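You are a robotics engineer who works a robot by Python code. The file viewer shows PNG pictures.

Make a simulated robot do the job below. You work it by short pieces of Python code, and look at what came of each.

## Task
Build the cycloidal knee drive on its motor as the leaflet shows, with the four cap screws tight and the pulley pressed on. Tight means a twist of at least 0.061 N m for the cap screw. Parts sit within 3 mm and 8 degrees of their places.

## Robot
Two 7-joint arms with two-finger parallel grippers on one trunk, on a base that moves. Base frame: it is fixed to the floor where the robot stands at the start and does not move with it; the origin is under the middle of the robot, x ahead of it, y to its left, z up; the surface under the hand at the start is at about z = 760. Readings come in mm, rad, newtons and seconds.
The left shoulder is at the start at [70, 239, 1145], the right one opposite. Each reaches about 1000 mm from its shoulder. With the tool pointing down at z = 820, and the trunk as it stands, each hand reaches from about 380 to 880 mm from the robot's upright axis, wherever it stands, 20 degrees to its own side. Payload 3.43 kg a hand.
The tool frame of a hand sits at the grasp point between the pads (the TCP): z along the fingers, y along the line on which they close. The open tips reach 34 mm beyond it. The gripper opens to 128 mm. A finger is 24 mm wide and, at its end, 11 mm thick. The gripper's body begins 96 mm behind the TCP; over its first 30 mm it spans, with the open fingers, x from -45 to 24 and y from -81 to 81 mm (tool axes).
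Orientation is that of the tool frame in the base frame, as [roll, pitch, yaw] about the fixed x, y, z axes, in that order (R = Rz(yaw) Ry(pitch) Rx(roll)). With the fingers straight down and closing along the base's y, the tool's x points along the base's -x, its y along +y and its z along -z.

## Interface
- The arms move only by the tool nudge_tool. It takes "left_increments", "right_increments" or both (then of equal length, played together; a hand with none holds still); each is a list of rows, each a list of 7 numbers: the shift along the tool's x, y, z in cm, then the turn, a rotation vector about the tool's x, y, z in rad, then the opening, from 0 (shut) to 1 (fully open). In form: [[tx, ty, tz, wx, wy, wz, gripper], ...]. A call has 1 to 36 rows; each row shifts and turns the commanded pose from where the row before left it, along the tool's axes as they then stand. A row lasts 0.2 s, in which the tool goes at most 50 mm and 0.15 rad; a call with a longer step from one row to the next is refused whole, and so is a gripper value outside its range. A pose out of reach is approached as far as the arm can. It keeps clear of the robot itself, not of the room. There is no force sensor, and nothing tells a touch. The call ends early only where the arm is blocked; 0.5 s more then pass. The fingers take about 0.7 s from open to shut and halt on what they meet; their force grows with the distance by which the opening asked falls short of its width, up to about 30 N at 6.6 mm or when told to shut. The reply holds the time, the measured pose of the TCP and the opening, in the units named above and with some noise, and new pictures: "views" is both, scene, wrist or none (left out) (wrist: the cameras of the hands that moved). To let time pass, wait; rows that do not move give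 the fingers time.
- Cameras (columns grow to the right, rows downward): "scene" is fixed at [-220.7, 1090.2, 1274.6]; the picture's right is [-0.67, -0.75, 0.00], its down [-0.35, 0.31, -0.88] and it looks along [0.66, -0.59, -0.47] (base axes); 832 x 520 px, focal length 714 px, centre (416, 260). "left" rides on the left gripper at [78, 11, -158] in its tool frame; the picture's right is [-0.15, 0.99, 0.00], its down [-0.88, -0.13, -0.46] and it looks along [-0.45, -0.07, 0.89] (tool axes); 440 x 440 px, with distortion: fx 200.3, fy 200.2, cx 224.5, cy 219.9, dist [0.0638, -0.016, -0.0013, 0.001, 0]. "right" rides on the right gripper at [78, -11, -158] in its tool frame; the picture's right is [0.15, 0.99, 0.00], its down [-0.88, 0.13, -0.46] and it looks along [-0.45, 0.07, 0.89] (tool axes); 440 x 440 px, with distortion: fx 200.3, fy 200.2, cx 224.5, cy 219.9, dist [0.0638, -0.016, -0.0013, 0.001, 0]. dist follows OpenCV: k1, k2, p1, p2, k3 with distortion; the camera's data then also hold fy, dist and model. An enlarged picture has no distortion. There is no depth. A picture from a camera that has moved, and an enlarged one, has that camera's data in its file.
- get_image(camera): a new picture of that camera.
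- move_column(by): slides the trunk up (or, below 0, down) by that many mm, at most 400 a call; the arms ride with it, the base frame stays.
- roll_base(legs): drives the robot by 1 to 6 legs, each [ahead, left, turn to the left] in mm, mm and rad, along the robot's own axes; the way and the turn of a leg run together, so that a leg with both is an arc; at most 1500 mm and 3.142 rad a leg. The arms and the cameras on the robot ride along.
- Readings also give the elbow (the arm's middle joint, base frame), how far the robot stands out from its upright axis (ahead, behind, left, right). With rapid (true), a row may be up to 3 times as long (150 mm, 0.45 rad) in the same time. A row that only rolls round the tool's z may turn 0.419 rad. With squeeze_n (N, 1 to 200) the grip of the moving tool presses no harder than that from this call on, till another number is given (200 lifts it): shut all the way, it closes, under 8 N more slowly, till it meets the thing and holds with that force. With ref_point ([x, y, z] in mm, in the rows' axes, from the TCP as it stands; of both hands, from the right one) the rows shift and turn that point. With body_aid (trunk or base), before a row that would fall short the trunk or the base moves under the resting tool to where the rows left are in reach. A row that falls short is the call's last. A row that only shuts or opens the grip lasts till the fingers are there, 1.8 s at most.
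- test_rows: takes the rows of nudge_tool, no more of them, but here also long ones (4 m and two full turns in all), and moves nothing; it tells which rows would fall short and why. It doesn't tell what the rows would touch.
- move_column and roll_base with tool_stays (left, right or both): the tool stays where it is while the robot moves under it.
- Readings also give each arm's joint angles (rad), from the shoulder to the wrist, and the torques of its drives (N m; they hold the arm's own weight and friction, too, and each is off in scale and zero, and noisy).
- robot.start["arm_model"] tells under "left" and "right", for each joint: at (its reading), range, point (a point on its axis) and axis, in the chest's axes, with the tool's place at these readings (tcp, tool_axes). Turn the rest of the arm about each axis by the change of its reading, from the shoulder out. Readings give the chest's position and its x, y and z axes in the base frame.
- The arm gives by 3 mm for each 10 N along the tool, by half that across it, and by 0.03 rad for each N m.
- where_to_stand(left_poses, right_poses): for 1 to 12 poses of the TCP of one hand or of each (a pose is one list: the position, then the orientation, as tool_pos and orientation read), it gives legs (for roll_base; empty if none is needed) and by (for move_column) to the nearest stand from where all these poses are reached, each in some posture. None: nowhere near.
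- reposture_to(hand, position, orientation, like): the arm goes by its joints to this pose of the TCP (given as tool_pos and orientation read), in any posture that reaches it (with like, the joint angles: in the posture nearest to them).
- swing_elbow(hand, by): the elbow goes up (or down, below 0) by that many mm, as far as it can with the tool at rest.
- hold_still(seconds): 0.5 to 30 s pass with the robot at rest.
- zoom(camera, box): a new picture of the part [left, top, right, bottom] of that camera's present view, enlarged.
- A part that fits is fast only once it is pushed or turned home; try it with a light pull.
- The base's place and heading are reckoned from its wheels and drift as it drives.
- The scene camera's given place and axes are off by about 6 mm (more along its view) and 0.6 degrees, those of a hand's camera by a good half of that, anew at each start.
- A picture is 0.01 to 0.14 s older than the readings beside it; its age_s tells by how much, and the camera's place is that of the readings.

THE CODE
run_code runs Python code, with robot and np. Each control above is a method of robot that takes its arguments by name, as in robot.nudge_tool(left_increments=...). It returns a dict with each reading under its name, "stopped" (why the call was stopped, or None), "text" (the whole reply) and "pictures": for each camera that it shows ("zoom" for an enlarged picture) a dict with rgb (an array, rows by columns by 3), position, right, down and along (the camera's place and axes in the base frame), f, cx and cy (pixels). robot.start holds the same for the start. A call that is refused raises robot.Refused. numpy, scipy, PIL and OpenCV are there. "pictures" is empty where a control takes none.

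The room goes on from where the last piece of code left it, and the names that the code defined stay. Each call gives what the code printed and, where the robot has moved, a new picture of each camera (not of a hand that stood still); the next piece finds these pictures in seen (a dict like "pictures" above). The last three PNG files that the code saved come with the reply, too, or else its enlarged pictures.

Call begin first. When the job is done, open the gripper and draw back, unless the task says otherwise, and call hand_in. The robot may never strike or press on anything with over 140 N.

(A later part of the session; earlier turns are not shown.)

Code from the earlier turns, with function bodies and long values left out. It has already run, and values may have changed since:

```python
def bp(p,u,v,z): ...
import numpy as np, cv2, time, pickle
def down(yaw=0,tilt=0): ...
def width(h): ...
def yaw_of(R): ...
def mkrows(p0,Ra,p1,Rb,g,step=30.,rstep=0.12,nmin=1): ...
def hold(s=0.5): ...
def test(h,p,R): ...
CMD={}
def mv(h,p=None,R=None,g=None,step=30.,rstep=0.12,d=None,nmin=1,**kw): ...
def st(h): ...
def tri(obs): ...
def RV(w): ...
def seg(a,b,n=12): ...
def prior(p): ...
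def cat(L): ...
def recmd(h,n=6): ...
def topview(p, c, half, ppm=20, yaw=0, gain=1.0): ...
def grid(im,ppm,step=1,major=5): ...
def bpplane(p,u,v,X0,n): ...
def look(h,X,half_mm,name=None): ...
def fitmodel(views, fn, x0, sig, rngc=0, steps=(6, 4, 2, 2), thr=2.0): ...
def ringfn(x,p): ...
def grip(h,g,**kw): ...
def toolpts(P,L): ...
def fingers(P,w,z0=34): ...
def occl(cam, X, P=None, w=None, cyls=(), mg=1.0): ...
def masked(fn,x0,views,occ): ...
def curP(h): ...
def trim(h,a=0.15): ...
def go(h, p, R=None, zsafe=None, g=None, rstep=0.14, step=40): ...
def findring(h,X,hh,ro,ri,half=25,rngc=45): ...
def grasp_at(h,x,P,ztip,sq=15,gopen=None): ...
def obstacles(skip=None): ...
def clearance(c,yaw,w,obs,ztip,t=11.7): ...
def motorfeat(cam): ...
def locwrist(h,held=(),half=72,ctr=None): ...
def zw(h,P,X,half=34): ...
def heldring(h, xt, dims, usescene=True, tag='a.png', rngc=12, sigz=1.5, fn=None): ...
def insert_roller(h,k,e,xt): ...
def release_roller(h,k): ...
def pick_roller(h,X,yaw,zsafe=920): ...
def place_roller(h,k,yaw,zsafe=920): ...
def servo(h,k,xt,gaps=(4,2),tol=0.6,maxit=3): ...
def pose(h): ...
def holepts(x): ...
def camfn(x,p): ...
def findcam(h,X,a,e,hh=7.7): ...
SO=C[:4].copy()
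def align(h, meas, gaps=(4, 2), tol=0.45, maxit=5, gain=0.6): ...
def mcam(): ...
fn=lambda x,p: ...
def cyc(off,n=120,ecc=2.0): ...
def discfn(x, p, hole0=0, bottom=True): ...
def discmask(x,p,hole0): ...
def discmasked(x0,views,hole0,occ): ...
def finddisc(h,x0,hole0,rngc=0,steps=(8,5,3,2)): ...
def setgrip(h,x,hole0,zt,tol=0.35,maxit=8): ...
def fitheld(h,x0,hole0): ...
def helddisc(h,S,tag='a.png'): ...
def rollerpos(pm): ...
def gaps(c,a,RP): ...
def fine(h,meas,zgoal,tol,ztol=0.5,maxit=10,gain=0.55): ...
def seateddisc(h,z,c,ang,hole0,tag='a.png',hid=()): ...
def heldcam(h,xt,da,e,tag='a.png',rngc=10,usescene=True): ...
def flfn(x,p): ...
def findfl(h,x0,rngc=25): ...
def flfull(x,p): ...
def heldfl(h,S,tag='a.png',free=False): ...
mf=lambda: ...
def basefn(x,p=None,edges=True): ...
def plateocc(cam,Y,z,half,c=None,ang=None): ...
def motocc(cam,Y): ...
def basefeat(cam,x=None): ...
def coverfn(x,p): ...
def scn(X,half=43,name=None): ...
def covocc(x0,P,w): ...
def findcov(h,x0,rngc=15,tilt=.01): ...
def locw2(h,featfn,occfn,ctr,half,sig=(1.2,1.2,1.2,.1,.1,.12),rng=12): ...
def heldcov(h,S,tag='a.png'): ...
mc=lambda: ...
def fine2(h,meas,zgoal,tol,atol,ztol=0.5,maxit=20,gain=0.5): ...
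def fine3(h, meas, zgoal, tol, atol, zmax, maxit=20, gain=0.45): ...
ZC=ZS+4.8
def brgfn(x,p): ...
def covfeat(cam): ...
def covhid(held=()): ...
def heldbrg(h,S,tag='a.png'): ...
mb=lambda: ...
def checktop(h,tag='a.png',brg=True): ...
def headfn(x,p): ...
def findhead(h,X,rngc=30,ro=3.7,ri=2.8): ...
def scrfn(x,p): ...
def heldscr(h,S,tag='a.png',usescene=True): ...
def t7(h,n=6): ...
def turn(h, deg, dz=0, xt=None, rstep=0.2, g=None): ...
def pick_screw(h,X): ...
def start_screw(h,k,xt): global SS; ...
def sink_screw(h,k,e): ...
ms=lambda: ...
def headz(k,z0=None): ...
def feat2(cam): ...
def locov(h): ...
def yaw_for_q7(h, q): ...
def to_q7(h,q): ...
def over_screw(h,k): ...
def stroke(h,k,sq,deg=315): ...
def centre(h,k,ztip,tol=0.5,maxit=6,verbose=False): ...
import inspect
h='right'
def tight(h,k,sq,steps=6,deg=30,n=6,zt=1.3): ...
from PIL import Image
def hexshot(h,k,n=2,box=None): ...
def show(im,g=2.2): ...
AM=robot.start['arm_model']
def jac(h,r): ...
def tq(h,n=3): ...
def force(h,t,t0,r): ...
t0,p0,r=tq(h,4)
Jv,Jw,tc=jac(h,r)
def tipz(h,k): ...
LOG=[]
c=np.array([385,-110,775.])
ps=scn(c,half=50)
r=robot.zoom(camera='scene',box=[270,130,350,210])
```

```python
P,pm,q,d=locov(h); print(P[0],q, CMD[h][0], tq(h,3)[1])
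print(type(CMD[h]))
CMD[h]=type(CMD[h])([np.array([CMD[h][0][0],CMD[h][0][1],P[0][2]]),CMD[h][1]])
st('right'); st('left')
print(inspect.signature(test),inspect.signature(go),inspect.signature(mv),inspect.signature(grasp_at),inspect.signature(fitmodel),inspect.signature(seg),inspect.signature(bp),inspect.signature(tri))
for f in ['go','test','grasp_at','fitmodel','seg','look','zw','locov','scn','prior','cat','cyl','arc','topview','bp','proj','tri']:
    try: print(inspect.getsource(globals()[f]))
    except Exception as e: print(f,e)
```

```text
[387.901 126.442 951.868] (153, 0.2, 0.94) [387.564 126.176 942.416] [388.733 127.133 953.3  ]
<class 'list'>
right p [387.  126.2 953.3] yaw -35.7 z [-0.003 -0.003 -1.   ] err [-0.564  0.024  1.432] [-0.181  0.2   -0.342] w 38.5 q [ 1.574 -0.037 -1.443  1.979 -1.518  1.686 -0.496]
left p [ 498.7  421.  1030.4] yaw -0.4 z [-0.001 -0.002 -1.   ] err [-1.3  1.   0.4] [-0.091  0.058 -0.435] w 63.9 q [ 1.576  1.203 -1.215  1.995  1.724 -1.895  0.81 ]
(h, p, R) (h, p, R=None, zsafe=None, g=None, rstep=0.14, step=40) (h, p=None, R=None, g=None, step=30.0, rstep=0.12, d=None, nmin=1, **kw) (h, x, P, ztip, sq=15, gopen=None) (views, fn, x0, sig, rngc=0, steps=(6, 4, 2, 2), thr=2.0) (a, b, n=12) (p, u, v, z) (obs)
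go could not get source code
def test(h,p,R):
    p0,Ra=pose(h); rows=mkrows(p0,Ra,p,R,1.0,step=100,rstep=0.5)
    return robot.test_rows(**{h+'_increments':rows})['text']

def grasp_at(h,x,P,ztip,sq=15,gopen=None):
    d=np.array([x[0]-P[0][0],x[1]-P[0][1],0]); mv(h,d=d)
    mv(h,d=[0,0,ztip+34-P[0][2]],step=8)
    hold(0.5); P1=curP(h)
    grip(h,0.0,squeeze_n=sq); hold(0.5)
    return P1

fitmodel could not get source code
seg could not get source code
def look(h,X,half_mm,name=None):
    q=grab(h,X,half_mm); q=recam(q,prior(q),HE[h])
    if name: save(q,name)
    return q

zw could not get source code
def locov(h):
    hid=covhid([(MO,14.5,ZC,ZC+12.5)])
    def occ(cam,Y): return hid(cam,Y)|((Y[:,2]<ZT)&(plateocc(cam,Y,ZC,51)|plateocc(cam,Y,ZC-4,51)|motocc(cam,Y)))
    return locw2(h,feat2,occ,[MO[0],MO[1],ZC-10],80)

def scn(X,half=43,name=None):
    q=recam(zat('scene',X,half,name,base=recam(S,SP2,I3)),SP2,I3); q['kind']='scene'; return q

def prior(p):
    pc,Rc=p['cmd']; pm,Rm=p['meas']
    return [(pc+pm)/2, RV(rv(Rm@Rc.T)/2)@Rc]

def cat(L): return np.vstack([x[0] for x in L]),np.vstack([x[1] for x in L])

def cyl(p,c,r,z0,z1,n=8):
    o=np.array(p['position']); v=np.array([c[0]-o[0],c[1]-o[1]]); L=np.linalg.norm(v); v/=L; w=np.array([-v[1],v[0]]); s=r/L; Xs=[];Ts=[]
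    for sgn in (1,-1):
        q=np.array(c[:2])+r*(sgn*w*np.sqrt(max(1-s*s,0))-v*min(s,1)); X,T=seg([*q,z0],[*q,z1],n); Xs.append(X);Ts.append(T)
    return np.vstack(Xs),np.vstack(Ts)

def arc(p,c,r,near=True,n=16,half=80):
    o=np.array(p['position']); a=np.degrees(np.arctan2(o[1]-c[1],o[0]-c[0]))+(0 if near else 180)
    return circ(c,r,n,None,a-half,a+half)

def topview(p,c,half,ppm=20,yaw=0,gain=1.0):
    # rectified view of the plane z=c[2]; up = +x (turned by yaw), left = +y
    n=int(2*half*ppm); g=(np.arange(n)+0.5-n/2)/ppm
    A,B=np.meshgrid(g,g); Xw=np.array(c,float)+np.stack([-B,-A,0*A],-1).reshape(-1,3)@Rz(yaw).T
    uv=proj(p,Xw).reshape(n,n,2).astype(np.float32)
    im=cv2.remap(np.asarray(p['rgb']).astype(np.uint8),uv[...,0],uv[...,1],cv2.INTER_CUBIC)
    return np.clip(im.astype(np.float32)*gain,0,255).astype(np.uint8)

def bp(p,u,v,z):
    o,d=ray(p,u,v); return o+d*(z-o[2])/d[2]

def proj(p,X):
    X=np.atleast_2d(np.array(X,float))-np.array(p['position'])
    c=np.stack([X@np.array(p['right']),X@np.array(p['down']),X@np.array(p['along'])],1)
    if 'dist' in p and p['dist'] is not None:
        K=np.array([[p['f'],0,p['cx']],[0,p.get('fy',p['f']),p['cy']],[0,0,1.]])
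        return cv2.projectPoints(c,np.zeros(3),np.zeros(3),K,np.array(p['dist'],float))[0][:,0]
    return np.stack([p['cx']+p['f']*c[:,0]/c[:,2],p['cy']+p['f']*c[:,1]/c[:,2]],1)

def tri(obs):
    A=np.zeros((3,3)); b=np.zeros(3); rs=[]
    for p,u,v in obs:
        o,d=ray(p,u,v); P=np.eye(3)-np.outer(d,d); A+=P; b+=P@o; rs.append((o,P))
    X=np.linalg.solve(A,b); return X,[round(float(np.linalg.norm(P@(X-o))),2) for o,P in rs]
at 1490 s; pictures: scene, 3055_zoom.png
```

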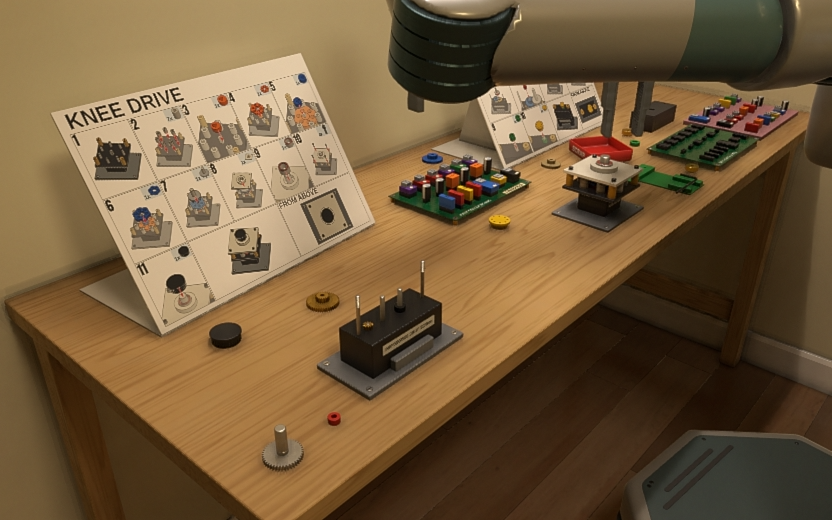

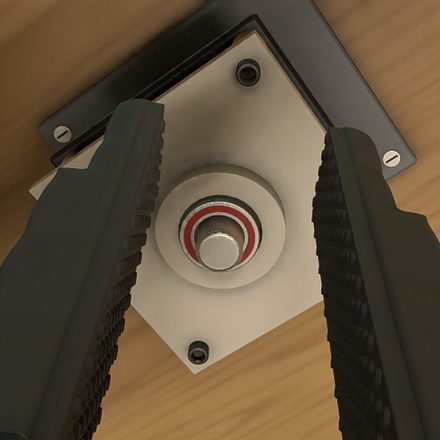

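```python
go('right',[540,-380,1000],down(0),zsafe=1000,g=0.3)
st('right')
h='left'
print(test(h,[385,-100,1000],down(90)))
go(h,[385,-90,960],down(90),zsafe=1030,g=0.35)
st(h)
mv(h,[385,-90,880],step=15); hold(0.5); st(h)
pk=look(h,np.array([395,-105,775.]),55,'a.png')
ps=scn(np.array([385,-110,775.]),half=50,name='b.png')
```

```text
right p [ 538.6 -380.8 1002.8] yaw -0.3 z [ 0.001  0.001 -1.   ] err [-1.4 -0.8  2.8] [ 0.034 -0.057 -0.32 ] w 38.5 q [ 1.655  1.101 -1.393  1.936 -1.445  1.791 -2.281]
every row is in reach
left p [382.8 -90.7 960.7] yaw 89.9 z [-0.001  0.002 -1.   ] err [-2.2 -0.7  0.7] [ 0.115  0.034 -0.126] w 45.0 q [ 2.506 -0.234 -2.246  2.075  2.466 -0.59   3.016]
!! STOP None t: 1501.4
left_tool_pos: [384.1, -88.2, 946.1]
left_orientation: [3.141, 0.002, -1.573]
left_grip_width: 45.0
left_joint angles: [2.494, -0.257, -2.269, 2.082, 2.452, -0.552, 3.026]
left_joint torques: [13.55, 8.34, 2.44, -2.97, 0.04, -0.25, 0.0]
left_elbow: [338.3, 108.4, 1457.7]
left hand out of reach, approached as far as the arm can: row 2 (row 2: the arm would meet the robot's body; short by 
left p [382.4 -89.1 946.2] yaw 89.9 z [-0.001  0.002 -1.   ] err [0.1 0.  0.1] [0. 0. 0.] w 45.0 q [ 2.494 -0.257 -2.269  2.082  2.452 -0.552  3.026]
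at 1502 s; pictures: scene, right, left, a.png, b.png
```

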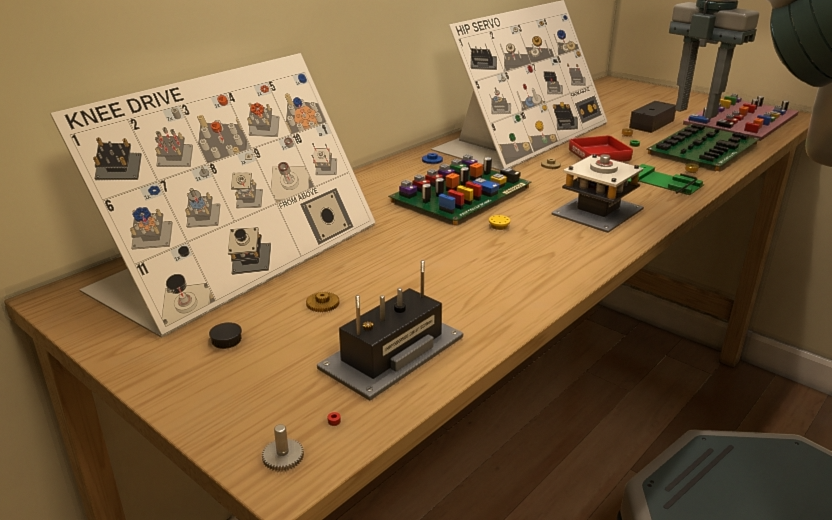

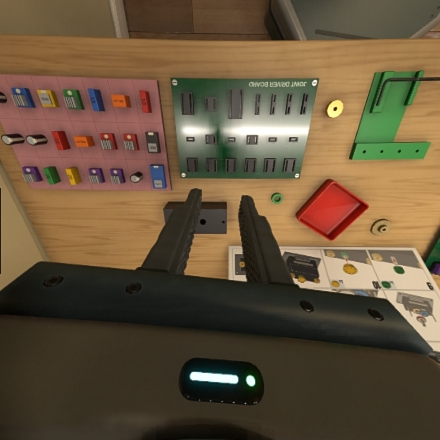

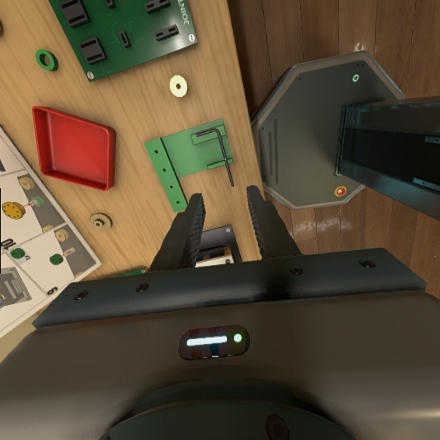

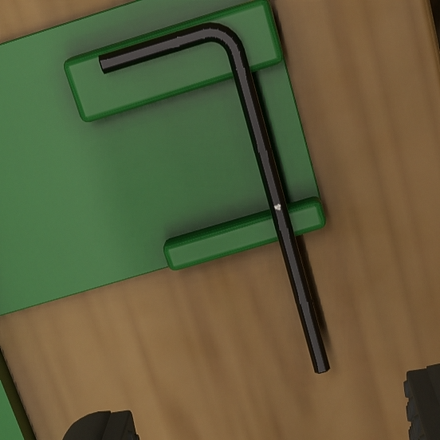

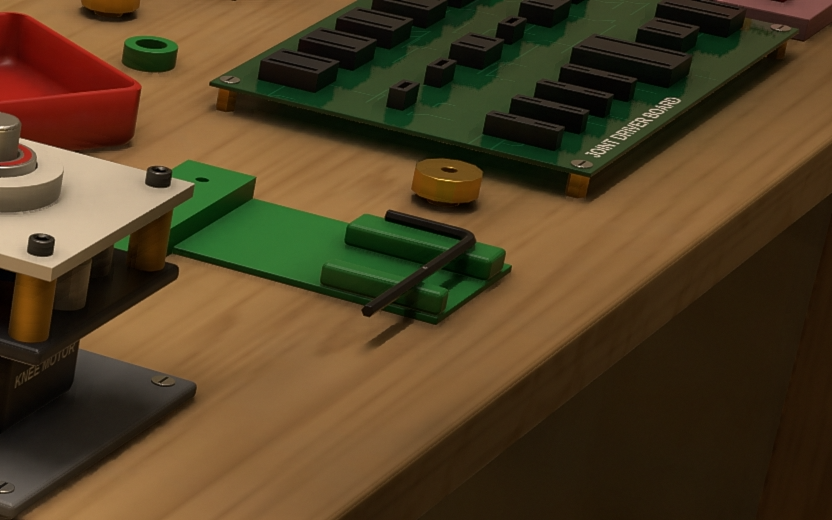

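```python
A={'tip':((322,371),(366,312)),'short':((101,64),(387,215))}
for k,(a,b) in A.items(): print(k,tri([(pk,*a),(ps,*b)]))
for n,uv in {'bend':(236,28),'l1':(243,70),'l2':(280,208),'rail1a':(164,241),'rail1b':(322,198),'rail1c':(326,222),'rail1d':(170,268),'rail2a':(65,62),'rail2d':(84,121),'rail2c':(286,60)}.items(): print(n,bp(pk,*uv,775))
mv(h,[385,-90,1030],step=20)
mv(h,[500,420,1030],down(0),step=30); st(h); print(hold(0.5)['left_elbow'])
```

```text
tip (array([373.556, -58.333, 773.636]), [0.13, 0.13])
short (array([ 418.302, -146.294,  773.942]), [0.05, 0.05])
bend [ 383.271 -149.539  775.   ]
l1 [ 383.072 -139.718  775.   ]
l2 [ 378.708 -104.798  775.   ]
rail1a [ 410.698 -100.825  775.   ]
rail1b [ 367.378 -105.719  775.   ]
rail1c [367.119 -99.412 775.   ]
rail1d [410.433 -93.5   775.   ]
rail2a [ 427.057 -148.121  775.   ]
rail2d [ 425.354 -133.703  775.   ]
rail2c [ 372.017 -140.437  775.   ]
left p [ 501.5  421.5 1030.7] yaw -0.1 z [ 0.001 -0.003 -1.   ] err [1.5 1.5 0.7] [-0.149 -0.057 -0.091] w 45.0 q [ 2.264  1.182 -2.098  1.988  1.845 -1.581  0.738]
[228.6, 628.6, 1256.6]
at 1508 s; pictures: scene, left
```

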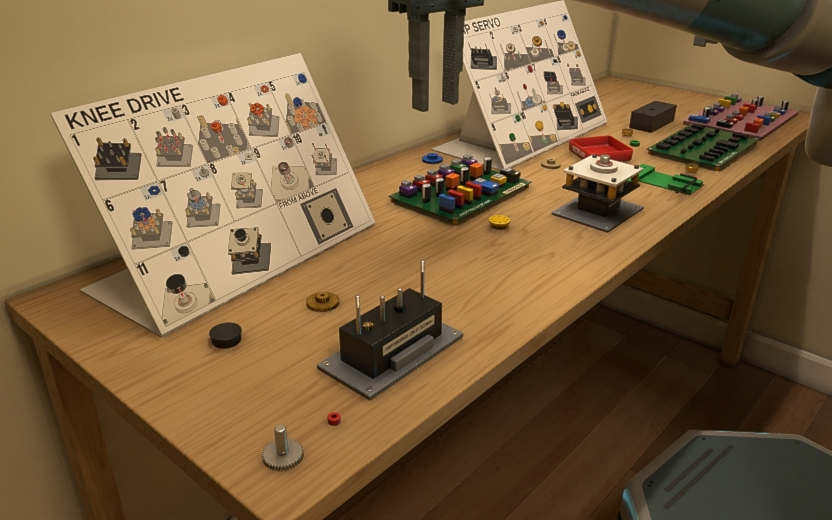

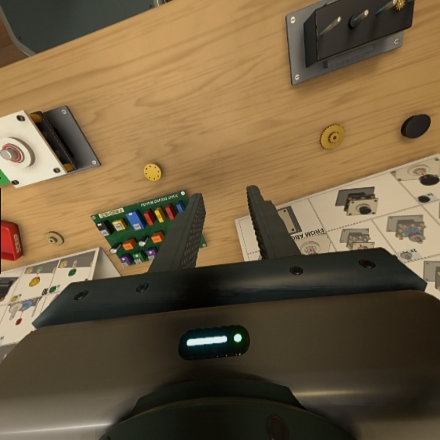

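```python
KEY0=dict(tip=np.array([373.6,-58.3,773.7]),cor=np.array([384.3,-150.3,773.8]),short=np.array([418.3,-146.3,773.9]))
h='right'
G=KEY0['tip']+(KEY0['cor']-KEY0['tip'])/92.6*27
print(G)
for yw in (96.7,-83.3):
    print(yw,test(h,[G[0],G[1],805],down(yw)))
go(h,[G[0],G[1],900],down(-83.3),zsafe=980,g=0.25); st(h); print(hold(0.5)['right_elbow'])
def Rh(dang):
    z=np.array([np.cos(np.radians(dang)),np.sin(np.radians(dang)),0]); x=np.array([0,0,-1.]); return np.stack([x,np.cross(z,x),z],1)
for p,dang in [([540,60,960],60),([540,60,960],90),([560,100,980],45),([500,100,980],90),([600,0,980],30)]:
    print(p,dang,test(h,p,Rh(dang)))
pk=look(h,G,55,'a.png')
```

```text
[376.72  -85.125 773.729]
96.7 every row is in reach
-83.3 every row is in reach
right p [373.7 -85.5 902.7] yaw -83.3 z [-0.001 -0.001 -1.   ] err [-3.02  -0.375  2.7  ] [-0.068  0.084  0.015] w 31.8 q [ 1.611  0.487 -1.628  2.44  -1.58   1.52   0.267]
[469.2, -409.2, 1160.9]
[540, 60, 960] 60 right hand would fall short: row 2, 3, 4, 5, 6 (row 2: joint 4 at its end (1 is at the shoulder); short by 31.0 mm and 0.384 rad; another posture of the arm reaches the last pose; with body_aid the robot looks for a place from which the rows are in reach)
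[540, 60, 960] 90 right hand would fall short: row 1, 2, 3, 4, 5, 6, 7 (row 1: joint 4 at its end (1 is at the shoulder); short by 5.0 mm and 0.087 rad; another posture of the arm reaches the last pose; with body_aid the robot looks for a place from which the rows are in reach)
[560, 100, 980] 45 right hand would fall short: row 5, 6 (row 5: joint 3, 5 at its end (1 is at the shoulder); short by 23.0 mm and 0.209 rad; another posture of the arm reaches the last pose; with body_aid the robot looks for a place from which the rows are in reach)
[500, 100, 980] 90 right hand would fall short: row 1, 2, 3, 4, 5, 6, 7 (row 1: joint 4 at its end (1 is at the shoulder); short by 6.0 mm and 0.105 rad; another posture of the arm reaches the last pose; with body_aid the robot looks for a place from which the rows are in reach)
[600, 0, 980] 30 right hand would fall short: row 4, 5 (row 4: joint 3, 5 at its end (1 is at the shoulder); short by 5.0 mm and 0.052 rad; another posture of the arm reaches the last pose; with body_aid the robot looks for a place from which the rows are in reach)
at 1513 s; pictures: scene, right, a.png
```

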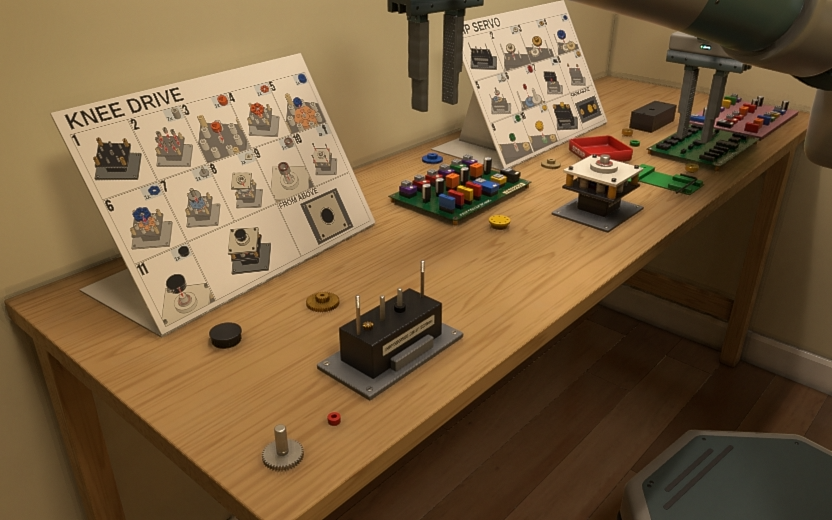

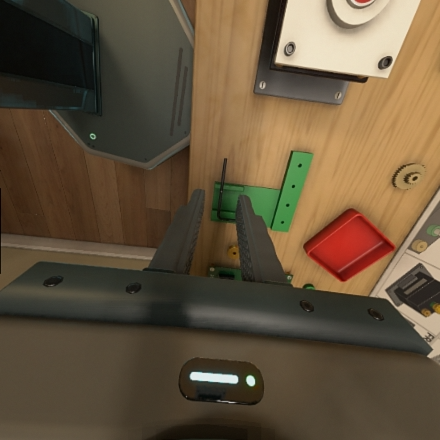

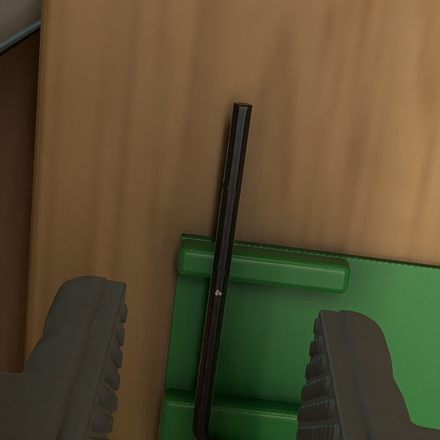

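```python
def testpath(h,wps):
    p0,R0=pose(h); rows=[]; marks=[]
    for p,R in wps:
        rr=mkrows(p0,R0,np.array(p,float),R,1.0,step=100,rstep=0.4); rows+=list(rr); marks.append(len(rows)); p0,R0=np.array(p,float),R
    return marks,robot.test_rows(**{h+'_increments':[list(map(float,r)) for r in rows]})['text']
def Rt(dang,tilt):
    # right hand: yaw dang, leaned forward by tilt (90 = level, camera underneath)
    return down(dang)@RV([0,-np.radians(tilt),0])
print(Rt(60,90).round(2),Rh(60).round(2))
for dang in (30,45,60,75,90):
  for p in ([540,60,960],[540,150,980],[500,200,1000],[560,0,1000]):
    print(dang,p,testpath(h,[([450,-85,980],down(-83.3)),([520,0,1000],down(dang)),(p,Rt(dang,45)),(p,Rt(dang,90))])[1][:170])
```

```text
[[-0.   -0.87  0.5 ]
 [-0.    0.5   0.87]
 [-1.    0.   -0.  ]] [[ 0.   -0.87  0.5 ]
 [ 0.    0.5   0.87]
 [-1.    0.    0.  ]]
30 [540, 60, 960] right hand would fall short: row 10, 11 (row 10: joint 5 at its end (1 is at the shoulder); short by 1.0 mm and 0.105 rad; another posture of the arm reaches the last pos
30 [540, 150, 980] right hand would fall short: row 11 (row 11: joint 5 at its end (1 is at the shoulder); short by 0.0 mm and 0.367 rad; another posture of the arm reaches the last pose; w
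30 [500, 200, 1000] right hand would fall short: row 12 (row 12: the arm would meet the robot's body; short by 1.0 mm and 0.14 rad; another posture of the arm reaches the last pose; with bod
30 [560, 0, 1000] right hand would fall short: row 11 (row 11: joint 5 at its end (1 is at the shoulder); short by 1.0 mm and 0.419 rad; another posture of the arm reaches the last pose; w
45 [540, 60, 960] every row is in reach
45 [540, 150, 980] right hand would fall short: row 12 (row 12: joint 5 at its end (1 is at the shoulder); short by 0.0 mm and 0.419 rad; another posture of the arm reaches the last pose; w
45 [500, 200, 1000] right hand would fall short: row 13 (row 13: joint 5 at its end (1 is at the shoulder); short by 0.0 mm and 0.401 rad; another posture of the arm reaches the last pose; w
45 [560, 0, 1000] every row is in reach
60 [540, 60, 960] every row is in reach
60 [540, 150, 980] every row is in reach
60 [500, 200, 1000] every row is in reach
60 [560, 0, 1000] every row is in reach
75 [540, 60, 960] every row is in reach
75 [540, 150, 980] every row is in reach
75 [500, 200, 1000] every row is in reach
75 [560, 0, 1000] every row is in reach
90 [540, 60, 960] right hand would fall short: row 10, 11, 12, 13, 14 (row 10: joint 7 at its end (1 is at the shoulder); short by 4.0 mm and 0.105 rad; another posture of the arm reaches 
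90 [540, 150, 980] right hand would fall short: row 10, 11, 12, 13, 14 (row 10: joint 7 at its end (1 is at the shoulder); short by 4.0 mm and 0.105 rad; another posture of the arm reaches 
90 [500, 200, 1000] right hand would fall short: row 10, 11, 12, 13, 14, 15 (row 10: joint 7 at its end (1 is at the shoulder); short by 4.0 mm and 0.105 rad; another posture of the arm reac
90 [560, 0, 1000] right hand would fall short: row 10, 11, 12, 13, 14 (row 10: joint 7 at its end (1 is at the shoulder); short by 4.0 mm and 0.105 rad; another posture of the arm reaches
at 1513 s; pictures: scene
```

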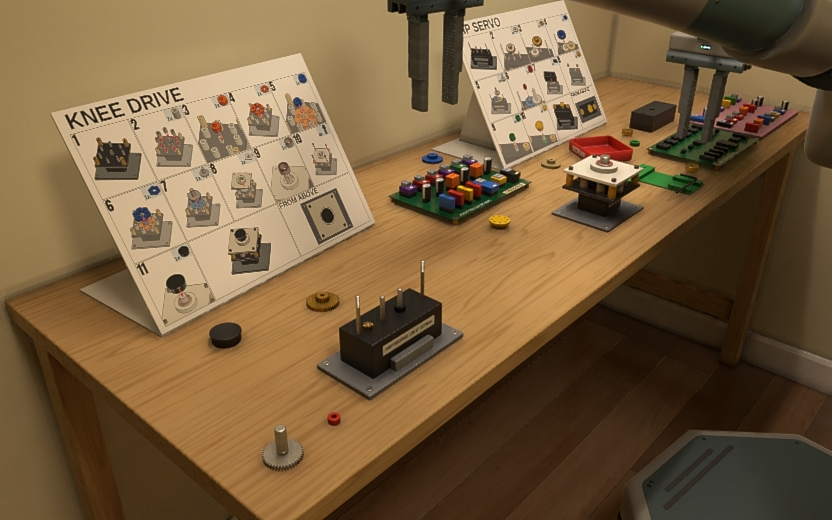

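```python
wp=[([510,300,1120],down(80)),([511,224,1120],down(155)),([511,224,1080],down(155)),([511,224,1150],down(155)),([450,150,1020],down(60))]
print(testpath('left',wp))
for k in range(4):
    for y0,y1 in((60,-60),):
        print(k,testpath('left',[([450,200,1020],down(0)),([SO[k][0],SO[k][1],950],down(y0)),([SO[k][0],SO[k][1],950],down(y1))]))
mv(h,[G[0],G[1],835],step=12); hold(0.5); st(h)
pk=look(h,G+[0,-15,0],50,'a.png'); ps=scn(G,half=50,name='b.png')
```

```text
([4, 8, 9, 10, 15], 'left hand would fall short: row 7, 8, 9, 10, 11, 12 (row 7: joint 3, 7 at its end (1 is at the shoulder); short by 7.0 mm and 0.122 rad; another posture of the arm reaches the last pose; with body_aid the robot looks for a place from which the rows are in reach)')
0 ([3, 6, 12], 'every row is in reach')
1 ([3, 6, 12], 'every row is in reach')
2 ([3, 6, 12], 'every row is in reach')
3 ([3, 6, 12], 'every row is in reach')
right p [376.8 -85.1 835.7] yaw -83.3 z [-0.001 -0.001 -1.   ] err [0.08  0.025 0.7  ] [-0.068  0.084  0.015] w 31.8 q [ 1.485  0.483 -1.735  2.41  -1.775  1.494  0.258]
at 1516 s; pictures: scene, right, a.png, b.png
```

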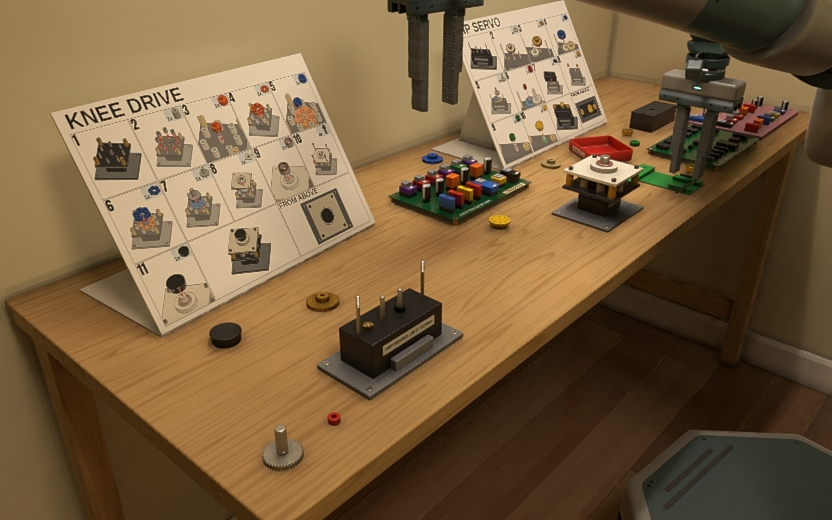

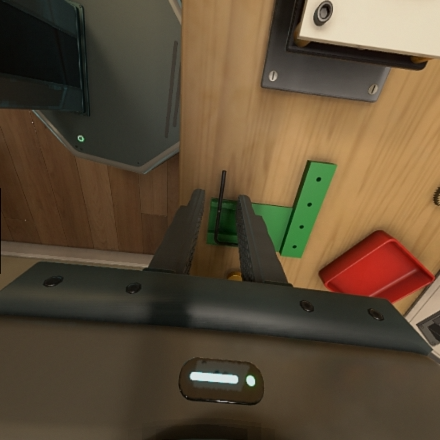

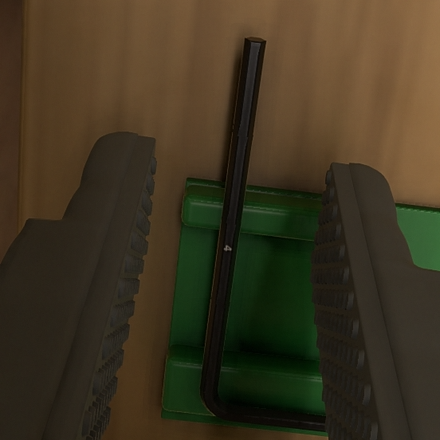

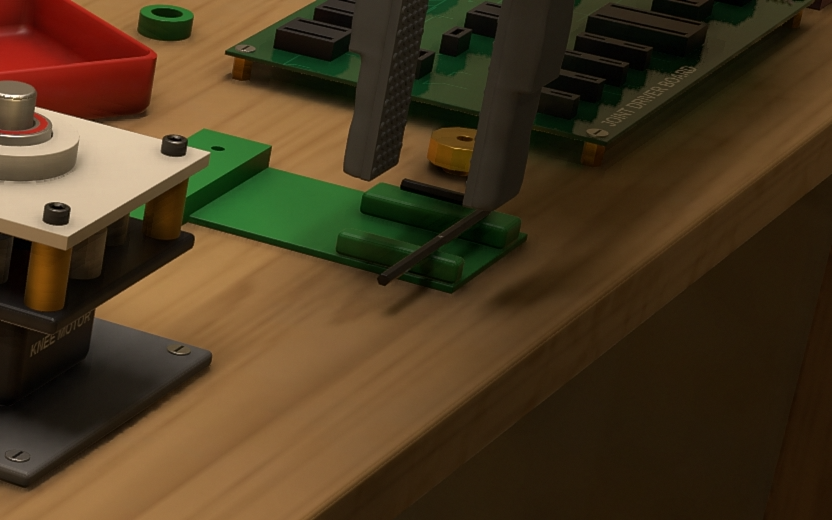

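```python
wp=[([510,300,1120],down(-80)),([511,224,1120],down(-160)),([511,224,1120],down(-205)),([511,224,1080],down(-205)),([511,224,1150],down(-205)),([450,150,1020],down(-100))]
print(testpath('left',wp))
a=bp(pk,255,40,774.7); b=bp(pk,212,372,774.7); print(a,b,np.degrees(np.arctan2(*(a-b)[1::-1])), bp(pk,300,421,774.7), bp(pk,250,226,771.7), bp(pk,250,187,762.5))
P=prior(pk); print(P[0])
u=(a-b)/np.linalg.norm(a-b); G2=a-24*u; print(G2)
KEYU=u; KEYG=G2
mv(h,d=[G2[0]-P[0][0],G2[1]-P[0][1],0],g=16/128)
mv(h,d=[0,0,767.5+34-P[0][2]],step=8); hold(0.5); st(h)
pk=look(h,G2+[0,-15,0],50,'a.png'); ps=scn(G2,half=43,name='b.png'); print(bp(pk,255,40,774.7))
```

```text
([4, 8, 10, 11, 12, 17], 'every row is in reach')
[373.485 -58.966 774.7  ] [ 384.08  -139.202  774.7  ] 97.5223284992028 [ 408.587 -147.358  774.7  ] [ 383.476 -100.941  771.7  ] [381.908 -95.218 762.5  ]
[376.76  -85.113 835.35 ]
[376.627 -82.76  774.7  ]
right p [374.9 -83.2 802.8] yaw -83.3 z [-0.003 -0.003 -1.   ] err [-1.687 -0.428  1.65 ] [-0.195  0.184  0.015] w 16.1 q [ 1.433  0.475 -1.789  2.386 -1.862  1.473  0.255]
[372.877 -56.303 774.7  ]
at 1518 s; pictures: scene, right, a.png, b.png
```

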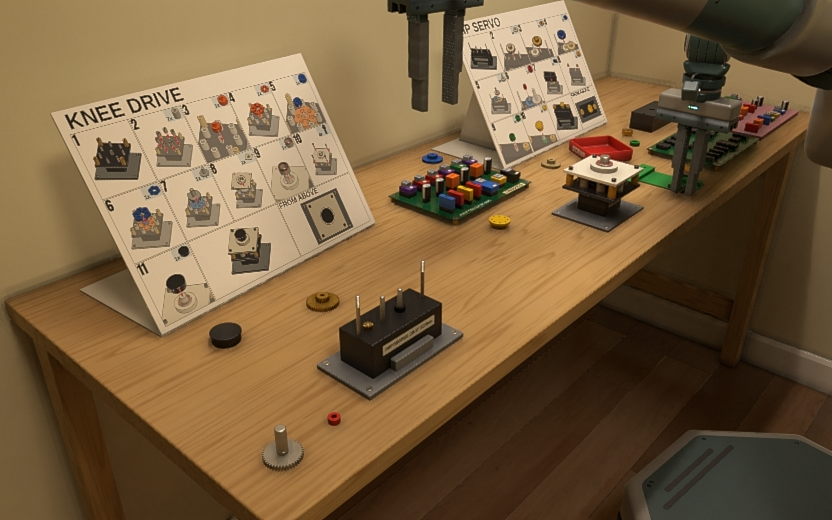

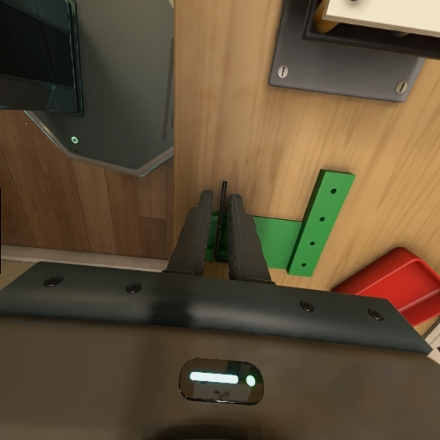

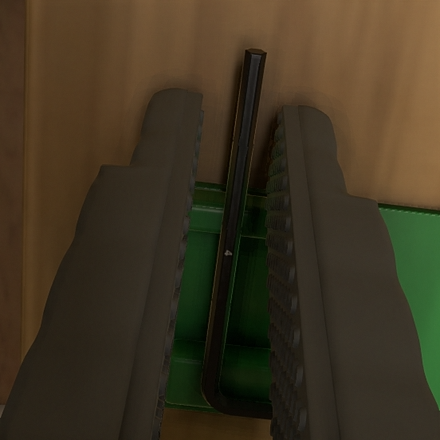

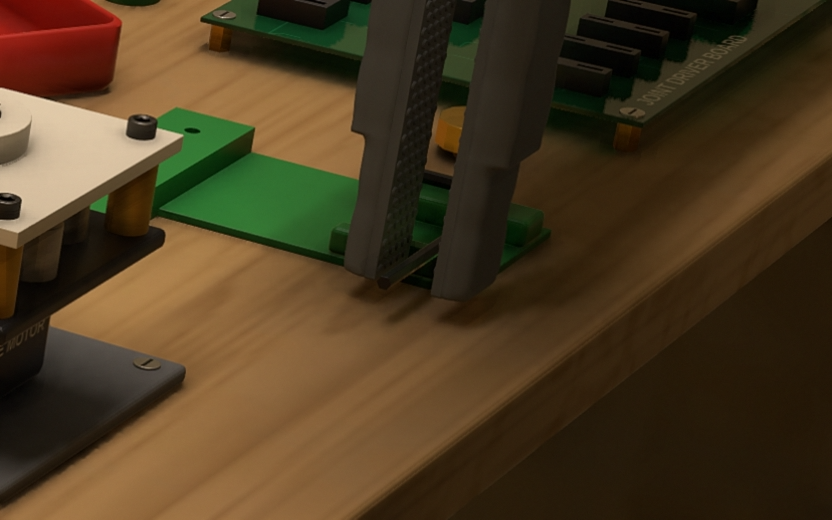

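```python
KEYREF=dict(ps=ps,pk=pk)
grip(h,0.0,squeeze_n=25); hold(0.7); print(width(h))
KEYP=[CMD[h][0].copy(),CMD[h][1].copy(),tq(h,3)[1]]; print(KEYP)
ps1=scn(G2,half=43)
mv(h,d=[0,0,25],step=5); hold(0.5); print(width(h))
pk=look(h,G2+[0,-15,25],50,'a.png'); ps=scn(G2+[0,0,15],half=43,name='b.png')
```

```text
3.1
[array([376.587, -82.772, 801.15 ]), array([[-0.117,  0.993, -0.   ],
       [ 0.993,  0.117,  0.   ],
       [-0.   ,  0.   , -1.   ]]), array([377.   , -82.067, 802.633])]
3.1
at 1523 s; pictures: scene, right, a.png, b.png
```

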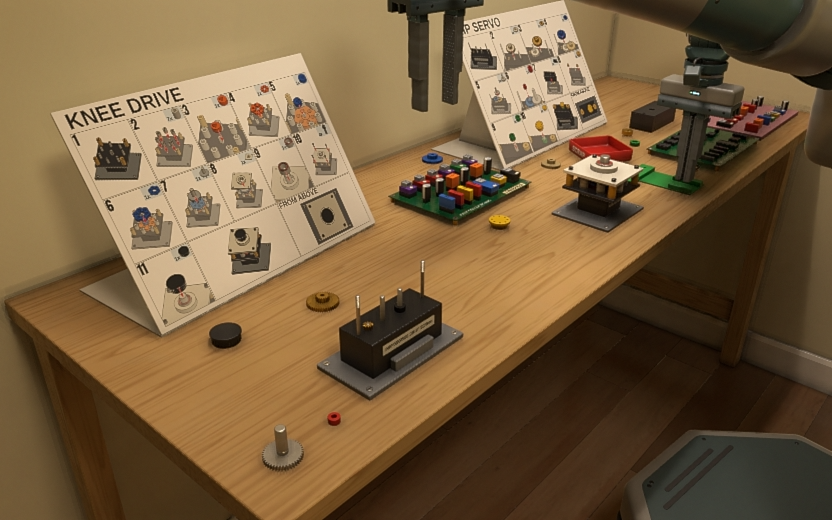

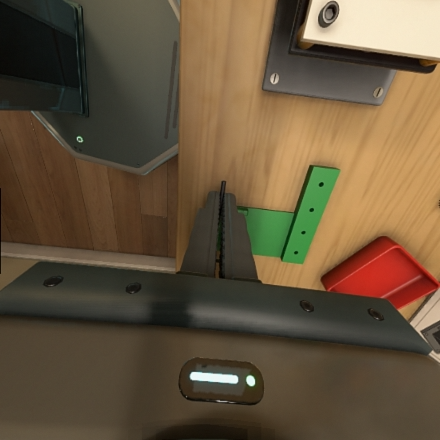

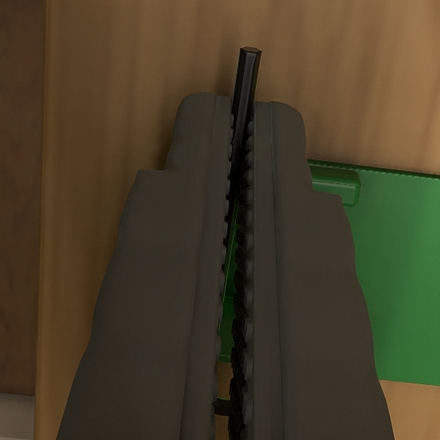

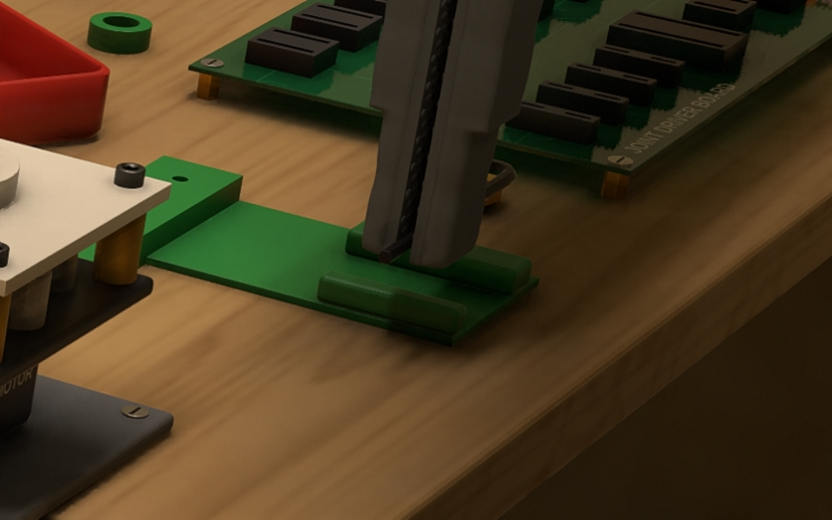

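```python
grip(h,0.0,squeeze_n=30)
HP=np.array([500,190,990.]); DA=65
wp=[([400,-85,900],down(-83.3)),([450,-85,980],down(-83.3)),([520,0,1000],down(DA)),(HP,Rt(DA,45)),(HP,Rt(DA,90))]
t=testpath(h,wp); print(t)
if 'every row' in t[1]:
    for p,R in wp:
        mv(h,p,R,step=20,rstep=0.1); st(h)
    print(hold(0.5)['right_elbow'])
    ps=scn(HP+[10,25,30],half=60,name='b.png')
```

```text
([1, 2, 9, 11, 13], 'every row is in reach')
right p [398.5 -83.9 900.7] yaw -83.3 z [-0.003 -0.003 -1.   ] err [-1.5  1.1  0.7] [-0.195  0.184  0.015] w 3.1 q [ 1.606  0.499 -1.641  2.37  -1.587  1.515  0.187]
right p [449.1 -82.6 982.4] yaw -83.3 z [-0.005 -0.004 -1.   ] err [-0.9  2.4  2.4] [-0.208  0.298  0.015] w 3.1 q [ 1.745  0.515 -1.541  2.206 -1.379  1.576  0.01 ]
right p [ 520.8    1.6 1001.8] yaw 64.7 z [ 0.003 -0.007 -1.   ] err [0.8 1.6 1.8] [-0.395 -0.168 -0.278] w 3.1 q [ 1.641  0.295 -1.407  1.873 -1.456  1.731 -2.676]
right p [501.7 189.9 992.2] yaw 64.7 z [ 0.303  0.637 -0.709] err [ 1.7 -0.1  2.2] [-0.203 -0.111 -0.293] w 3.1 q [ 1.395  0.18  -1.353  2.084 -2.171  1.236 -2.368]
!! STOP stopped in row 8 (right hand): the arm was blocked; the commanded pose is now the measured one t: 1537.8
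left_tool_pos: [502.7, 424.0, 1030.0]
left_orientation: [-3.14, 0.003, 3.138]
left_grip_width: 45.0
left_joint angles: [2.276, 1.176, -2.108, 1.99, 1.848, -1.578, 0.74]
left_joint torques: [12.29, -12.86, 9.45, -1.34, 0.14, -0.25, 0.04]
left_elbow: [229.3, 627.6, 1255.2]
right_tool_pos: [503.9, 191.3, 1006.2]
right_orientation: [-2.696, 1.546, -1.565]
right_grip_width: 3.1
right_joint an
right p [ 502.1  190.4 1006.2] yaw 64.8 z [ 0.426  0.905 -0.022] err [0. 0. 0.] [0. 0. 0.] w 3.1 q [ 0.723  0.241 -1.061  2.204 -2.848  0.731 -2.635]
[369.0, -314.2, 837.8]
at 1538 s; pictures: scene, right, b.png
```

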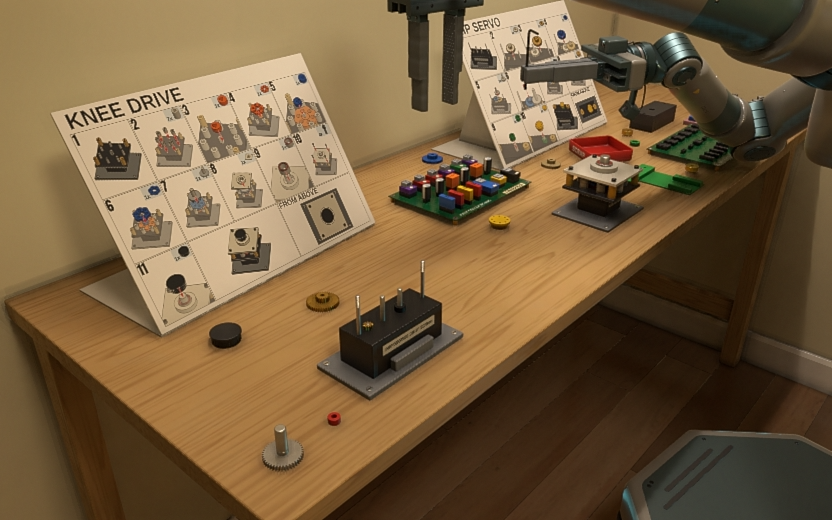

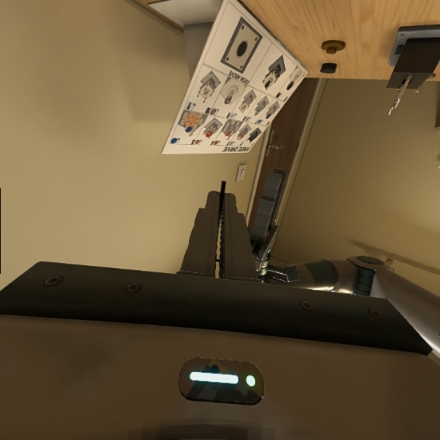

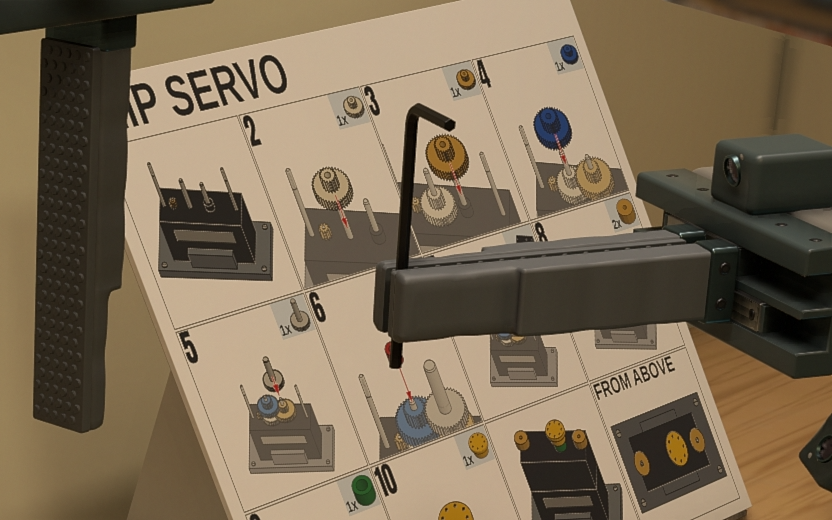

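```python
r=hold(0.5); print(r['text'])
z=robot.zoom(camera='scene',box=[640,70,820,200]); Image.fromarray(z['pictures']['zoom']['rgb']).save('a.png')
```

```text
t: 1538.8
left_tool_pos: [502.8, 423.7, 1029.9]
left_orientation: [-3.14, 0.003, 3.138]
left_grip_width: 45.0
left_joint angles: [2.276, 1.176, -2.108, 1.99, 1.847, -1.576, 0.74]
left_joint torques: [12.24, -12.49, 9.35, -1.57, 0.11, -0.32, -0.02]
left_elbow: [229.3, 627.6, 1255.2]
right_tool_pos: [504.2, 191.0, 1006.1]
right_orientation: [-2.68, 1.546, -1.551]
right_grip_width: 3.1
right_joint angles: [0.723, 0.241, -1.063, 2.204, -2.85, 0.73, -2.635]
right_joint torques: [23.3, -4.96, 5.12, 5.34, -0.56, -1.56, -0.5]
right_elbow: [369.0, -314.2, 837.8]
trunk travel left (down, up): [-625.0, 315.0]
robot x, y, heading: [5.6, -3.2, -0.002]
stands out: [554.0, 299.0, 708.0, 395.0]
chest position: [8.6, 2.1, 1145.0]
chest axes: [[1.0, 0.0034, -0.0033], [-0.0034, 1.0, -0.0017], [0.0033, 0.0017, 1.0]]
at 1539 s; pictures: scene, a.png
```

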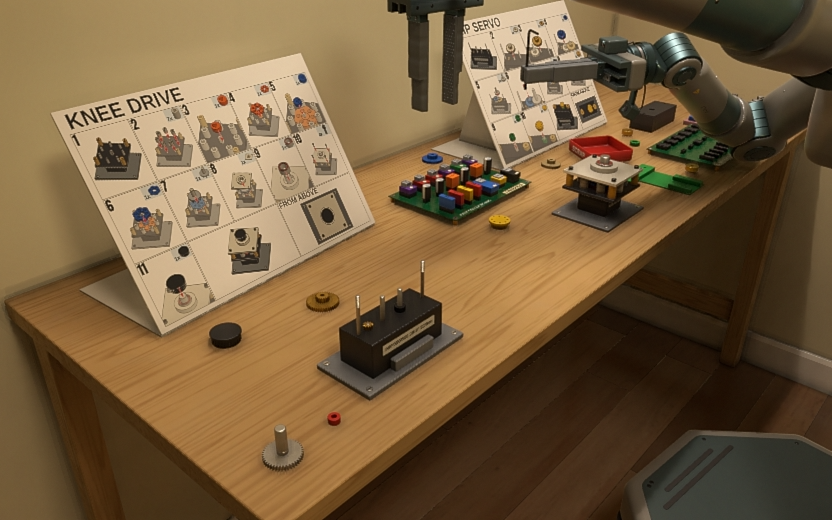

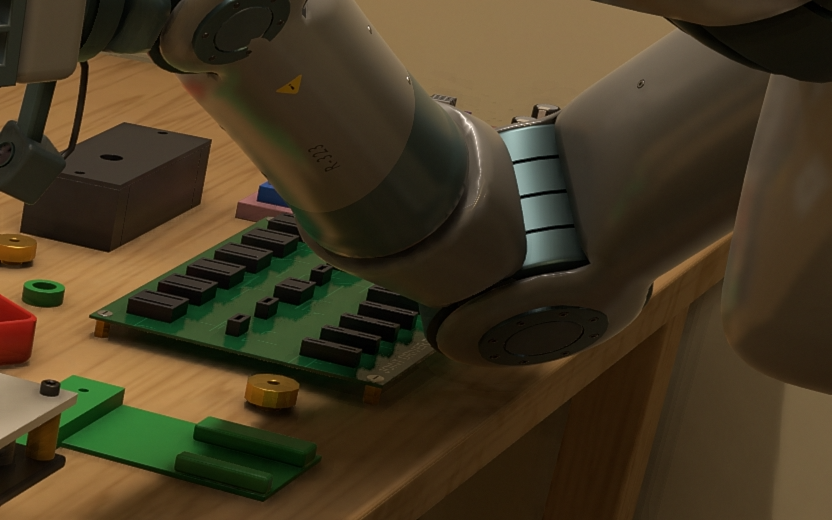

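```python
r=robot.move_column(by=80); print(r['stopped'])
for hh in ('left','right'): CMD[hh][0]=CMD[hh][0]+np.array([0,0,80.])
r=hold(0.5); print(r['text']); st('left'); st('right')
z=robot.zoom(camera='scene',box=[640,70,820,200]); Image.fromarray(z['pictures']['zoom']['rgb']).save('a.png')
```

```text
None
t: 1541.0
left_tool_pos: [501.8, 423.4, 1109.1]
left_orientation: [-3.14, 0.003, 3.138]
left_grip_width: 45.0
left_joint angles: [2.276, 1.176, -2.11, 1.991, 1.847, -1.576, 0.74]
left_joint torques: [12.12, -12.86, 9.37, -1.78, 0.14, -0.3, -0.04]
left_elbow: [231.2, 625.3, 1335.2]
right_tool_pos: [504.9, 191.1, 1085.6]
right_orientation: [-2.685, 1.546, -1.552]
right_grip_width: 3.1
right_joint angles: [0.721, 0.239, -1.061, 2.204, -2.848, 0.731, -2.639]
right_joint torques: [23.52, -5.65, 4.97, 5.19, -0.51, -1.58, -0.5]
right_elbow: [366.6, -311.7, 916.2]
trunk travel left (down, up): [-705.0, 235.0]
robot x, y, heading: [5.6, -3.2, -0.002]
stands out: [554.0, 299.0, 708.0, 394.0]
chest position: [7.3, 2.0, 1225.1]
chest axes: [[1.0, 0.0034, -0.0033], [-0.0034, 1.0, -0.0017], [0.0033, 0.0017, 1.0]]
left p [ 500.   422.5 1109.1] yaw -0.2 z [ 0.003 -0.002 -1.   ] err [ 0.   2.5 -0.9] [-0.092 -0.172 -0.206] w 45.0 q [ 2.276  1.176 -2.11   1.991  1.847 -1.576  0.74 ]
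right p [ 503.1  190.2 1085.6] yaw 64.9 z [ 0.424  0.905 -0.022] err [ 1.  -0.2 -0.6] [ 0.    -0.016  0.115] w 3.1 q [ 0.721  0.239 -1.061  2.204 -2.848  0.731 -2.639]
at 1541 s; pictures: scene, right, left, a.png
```

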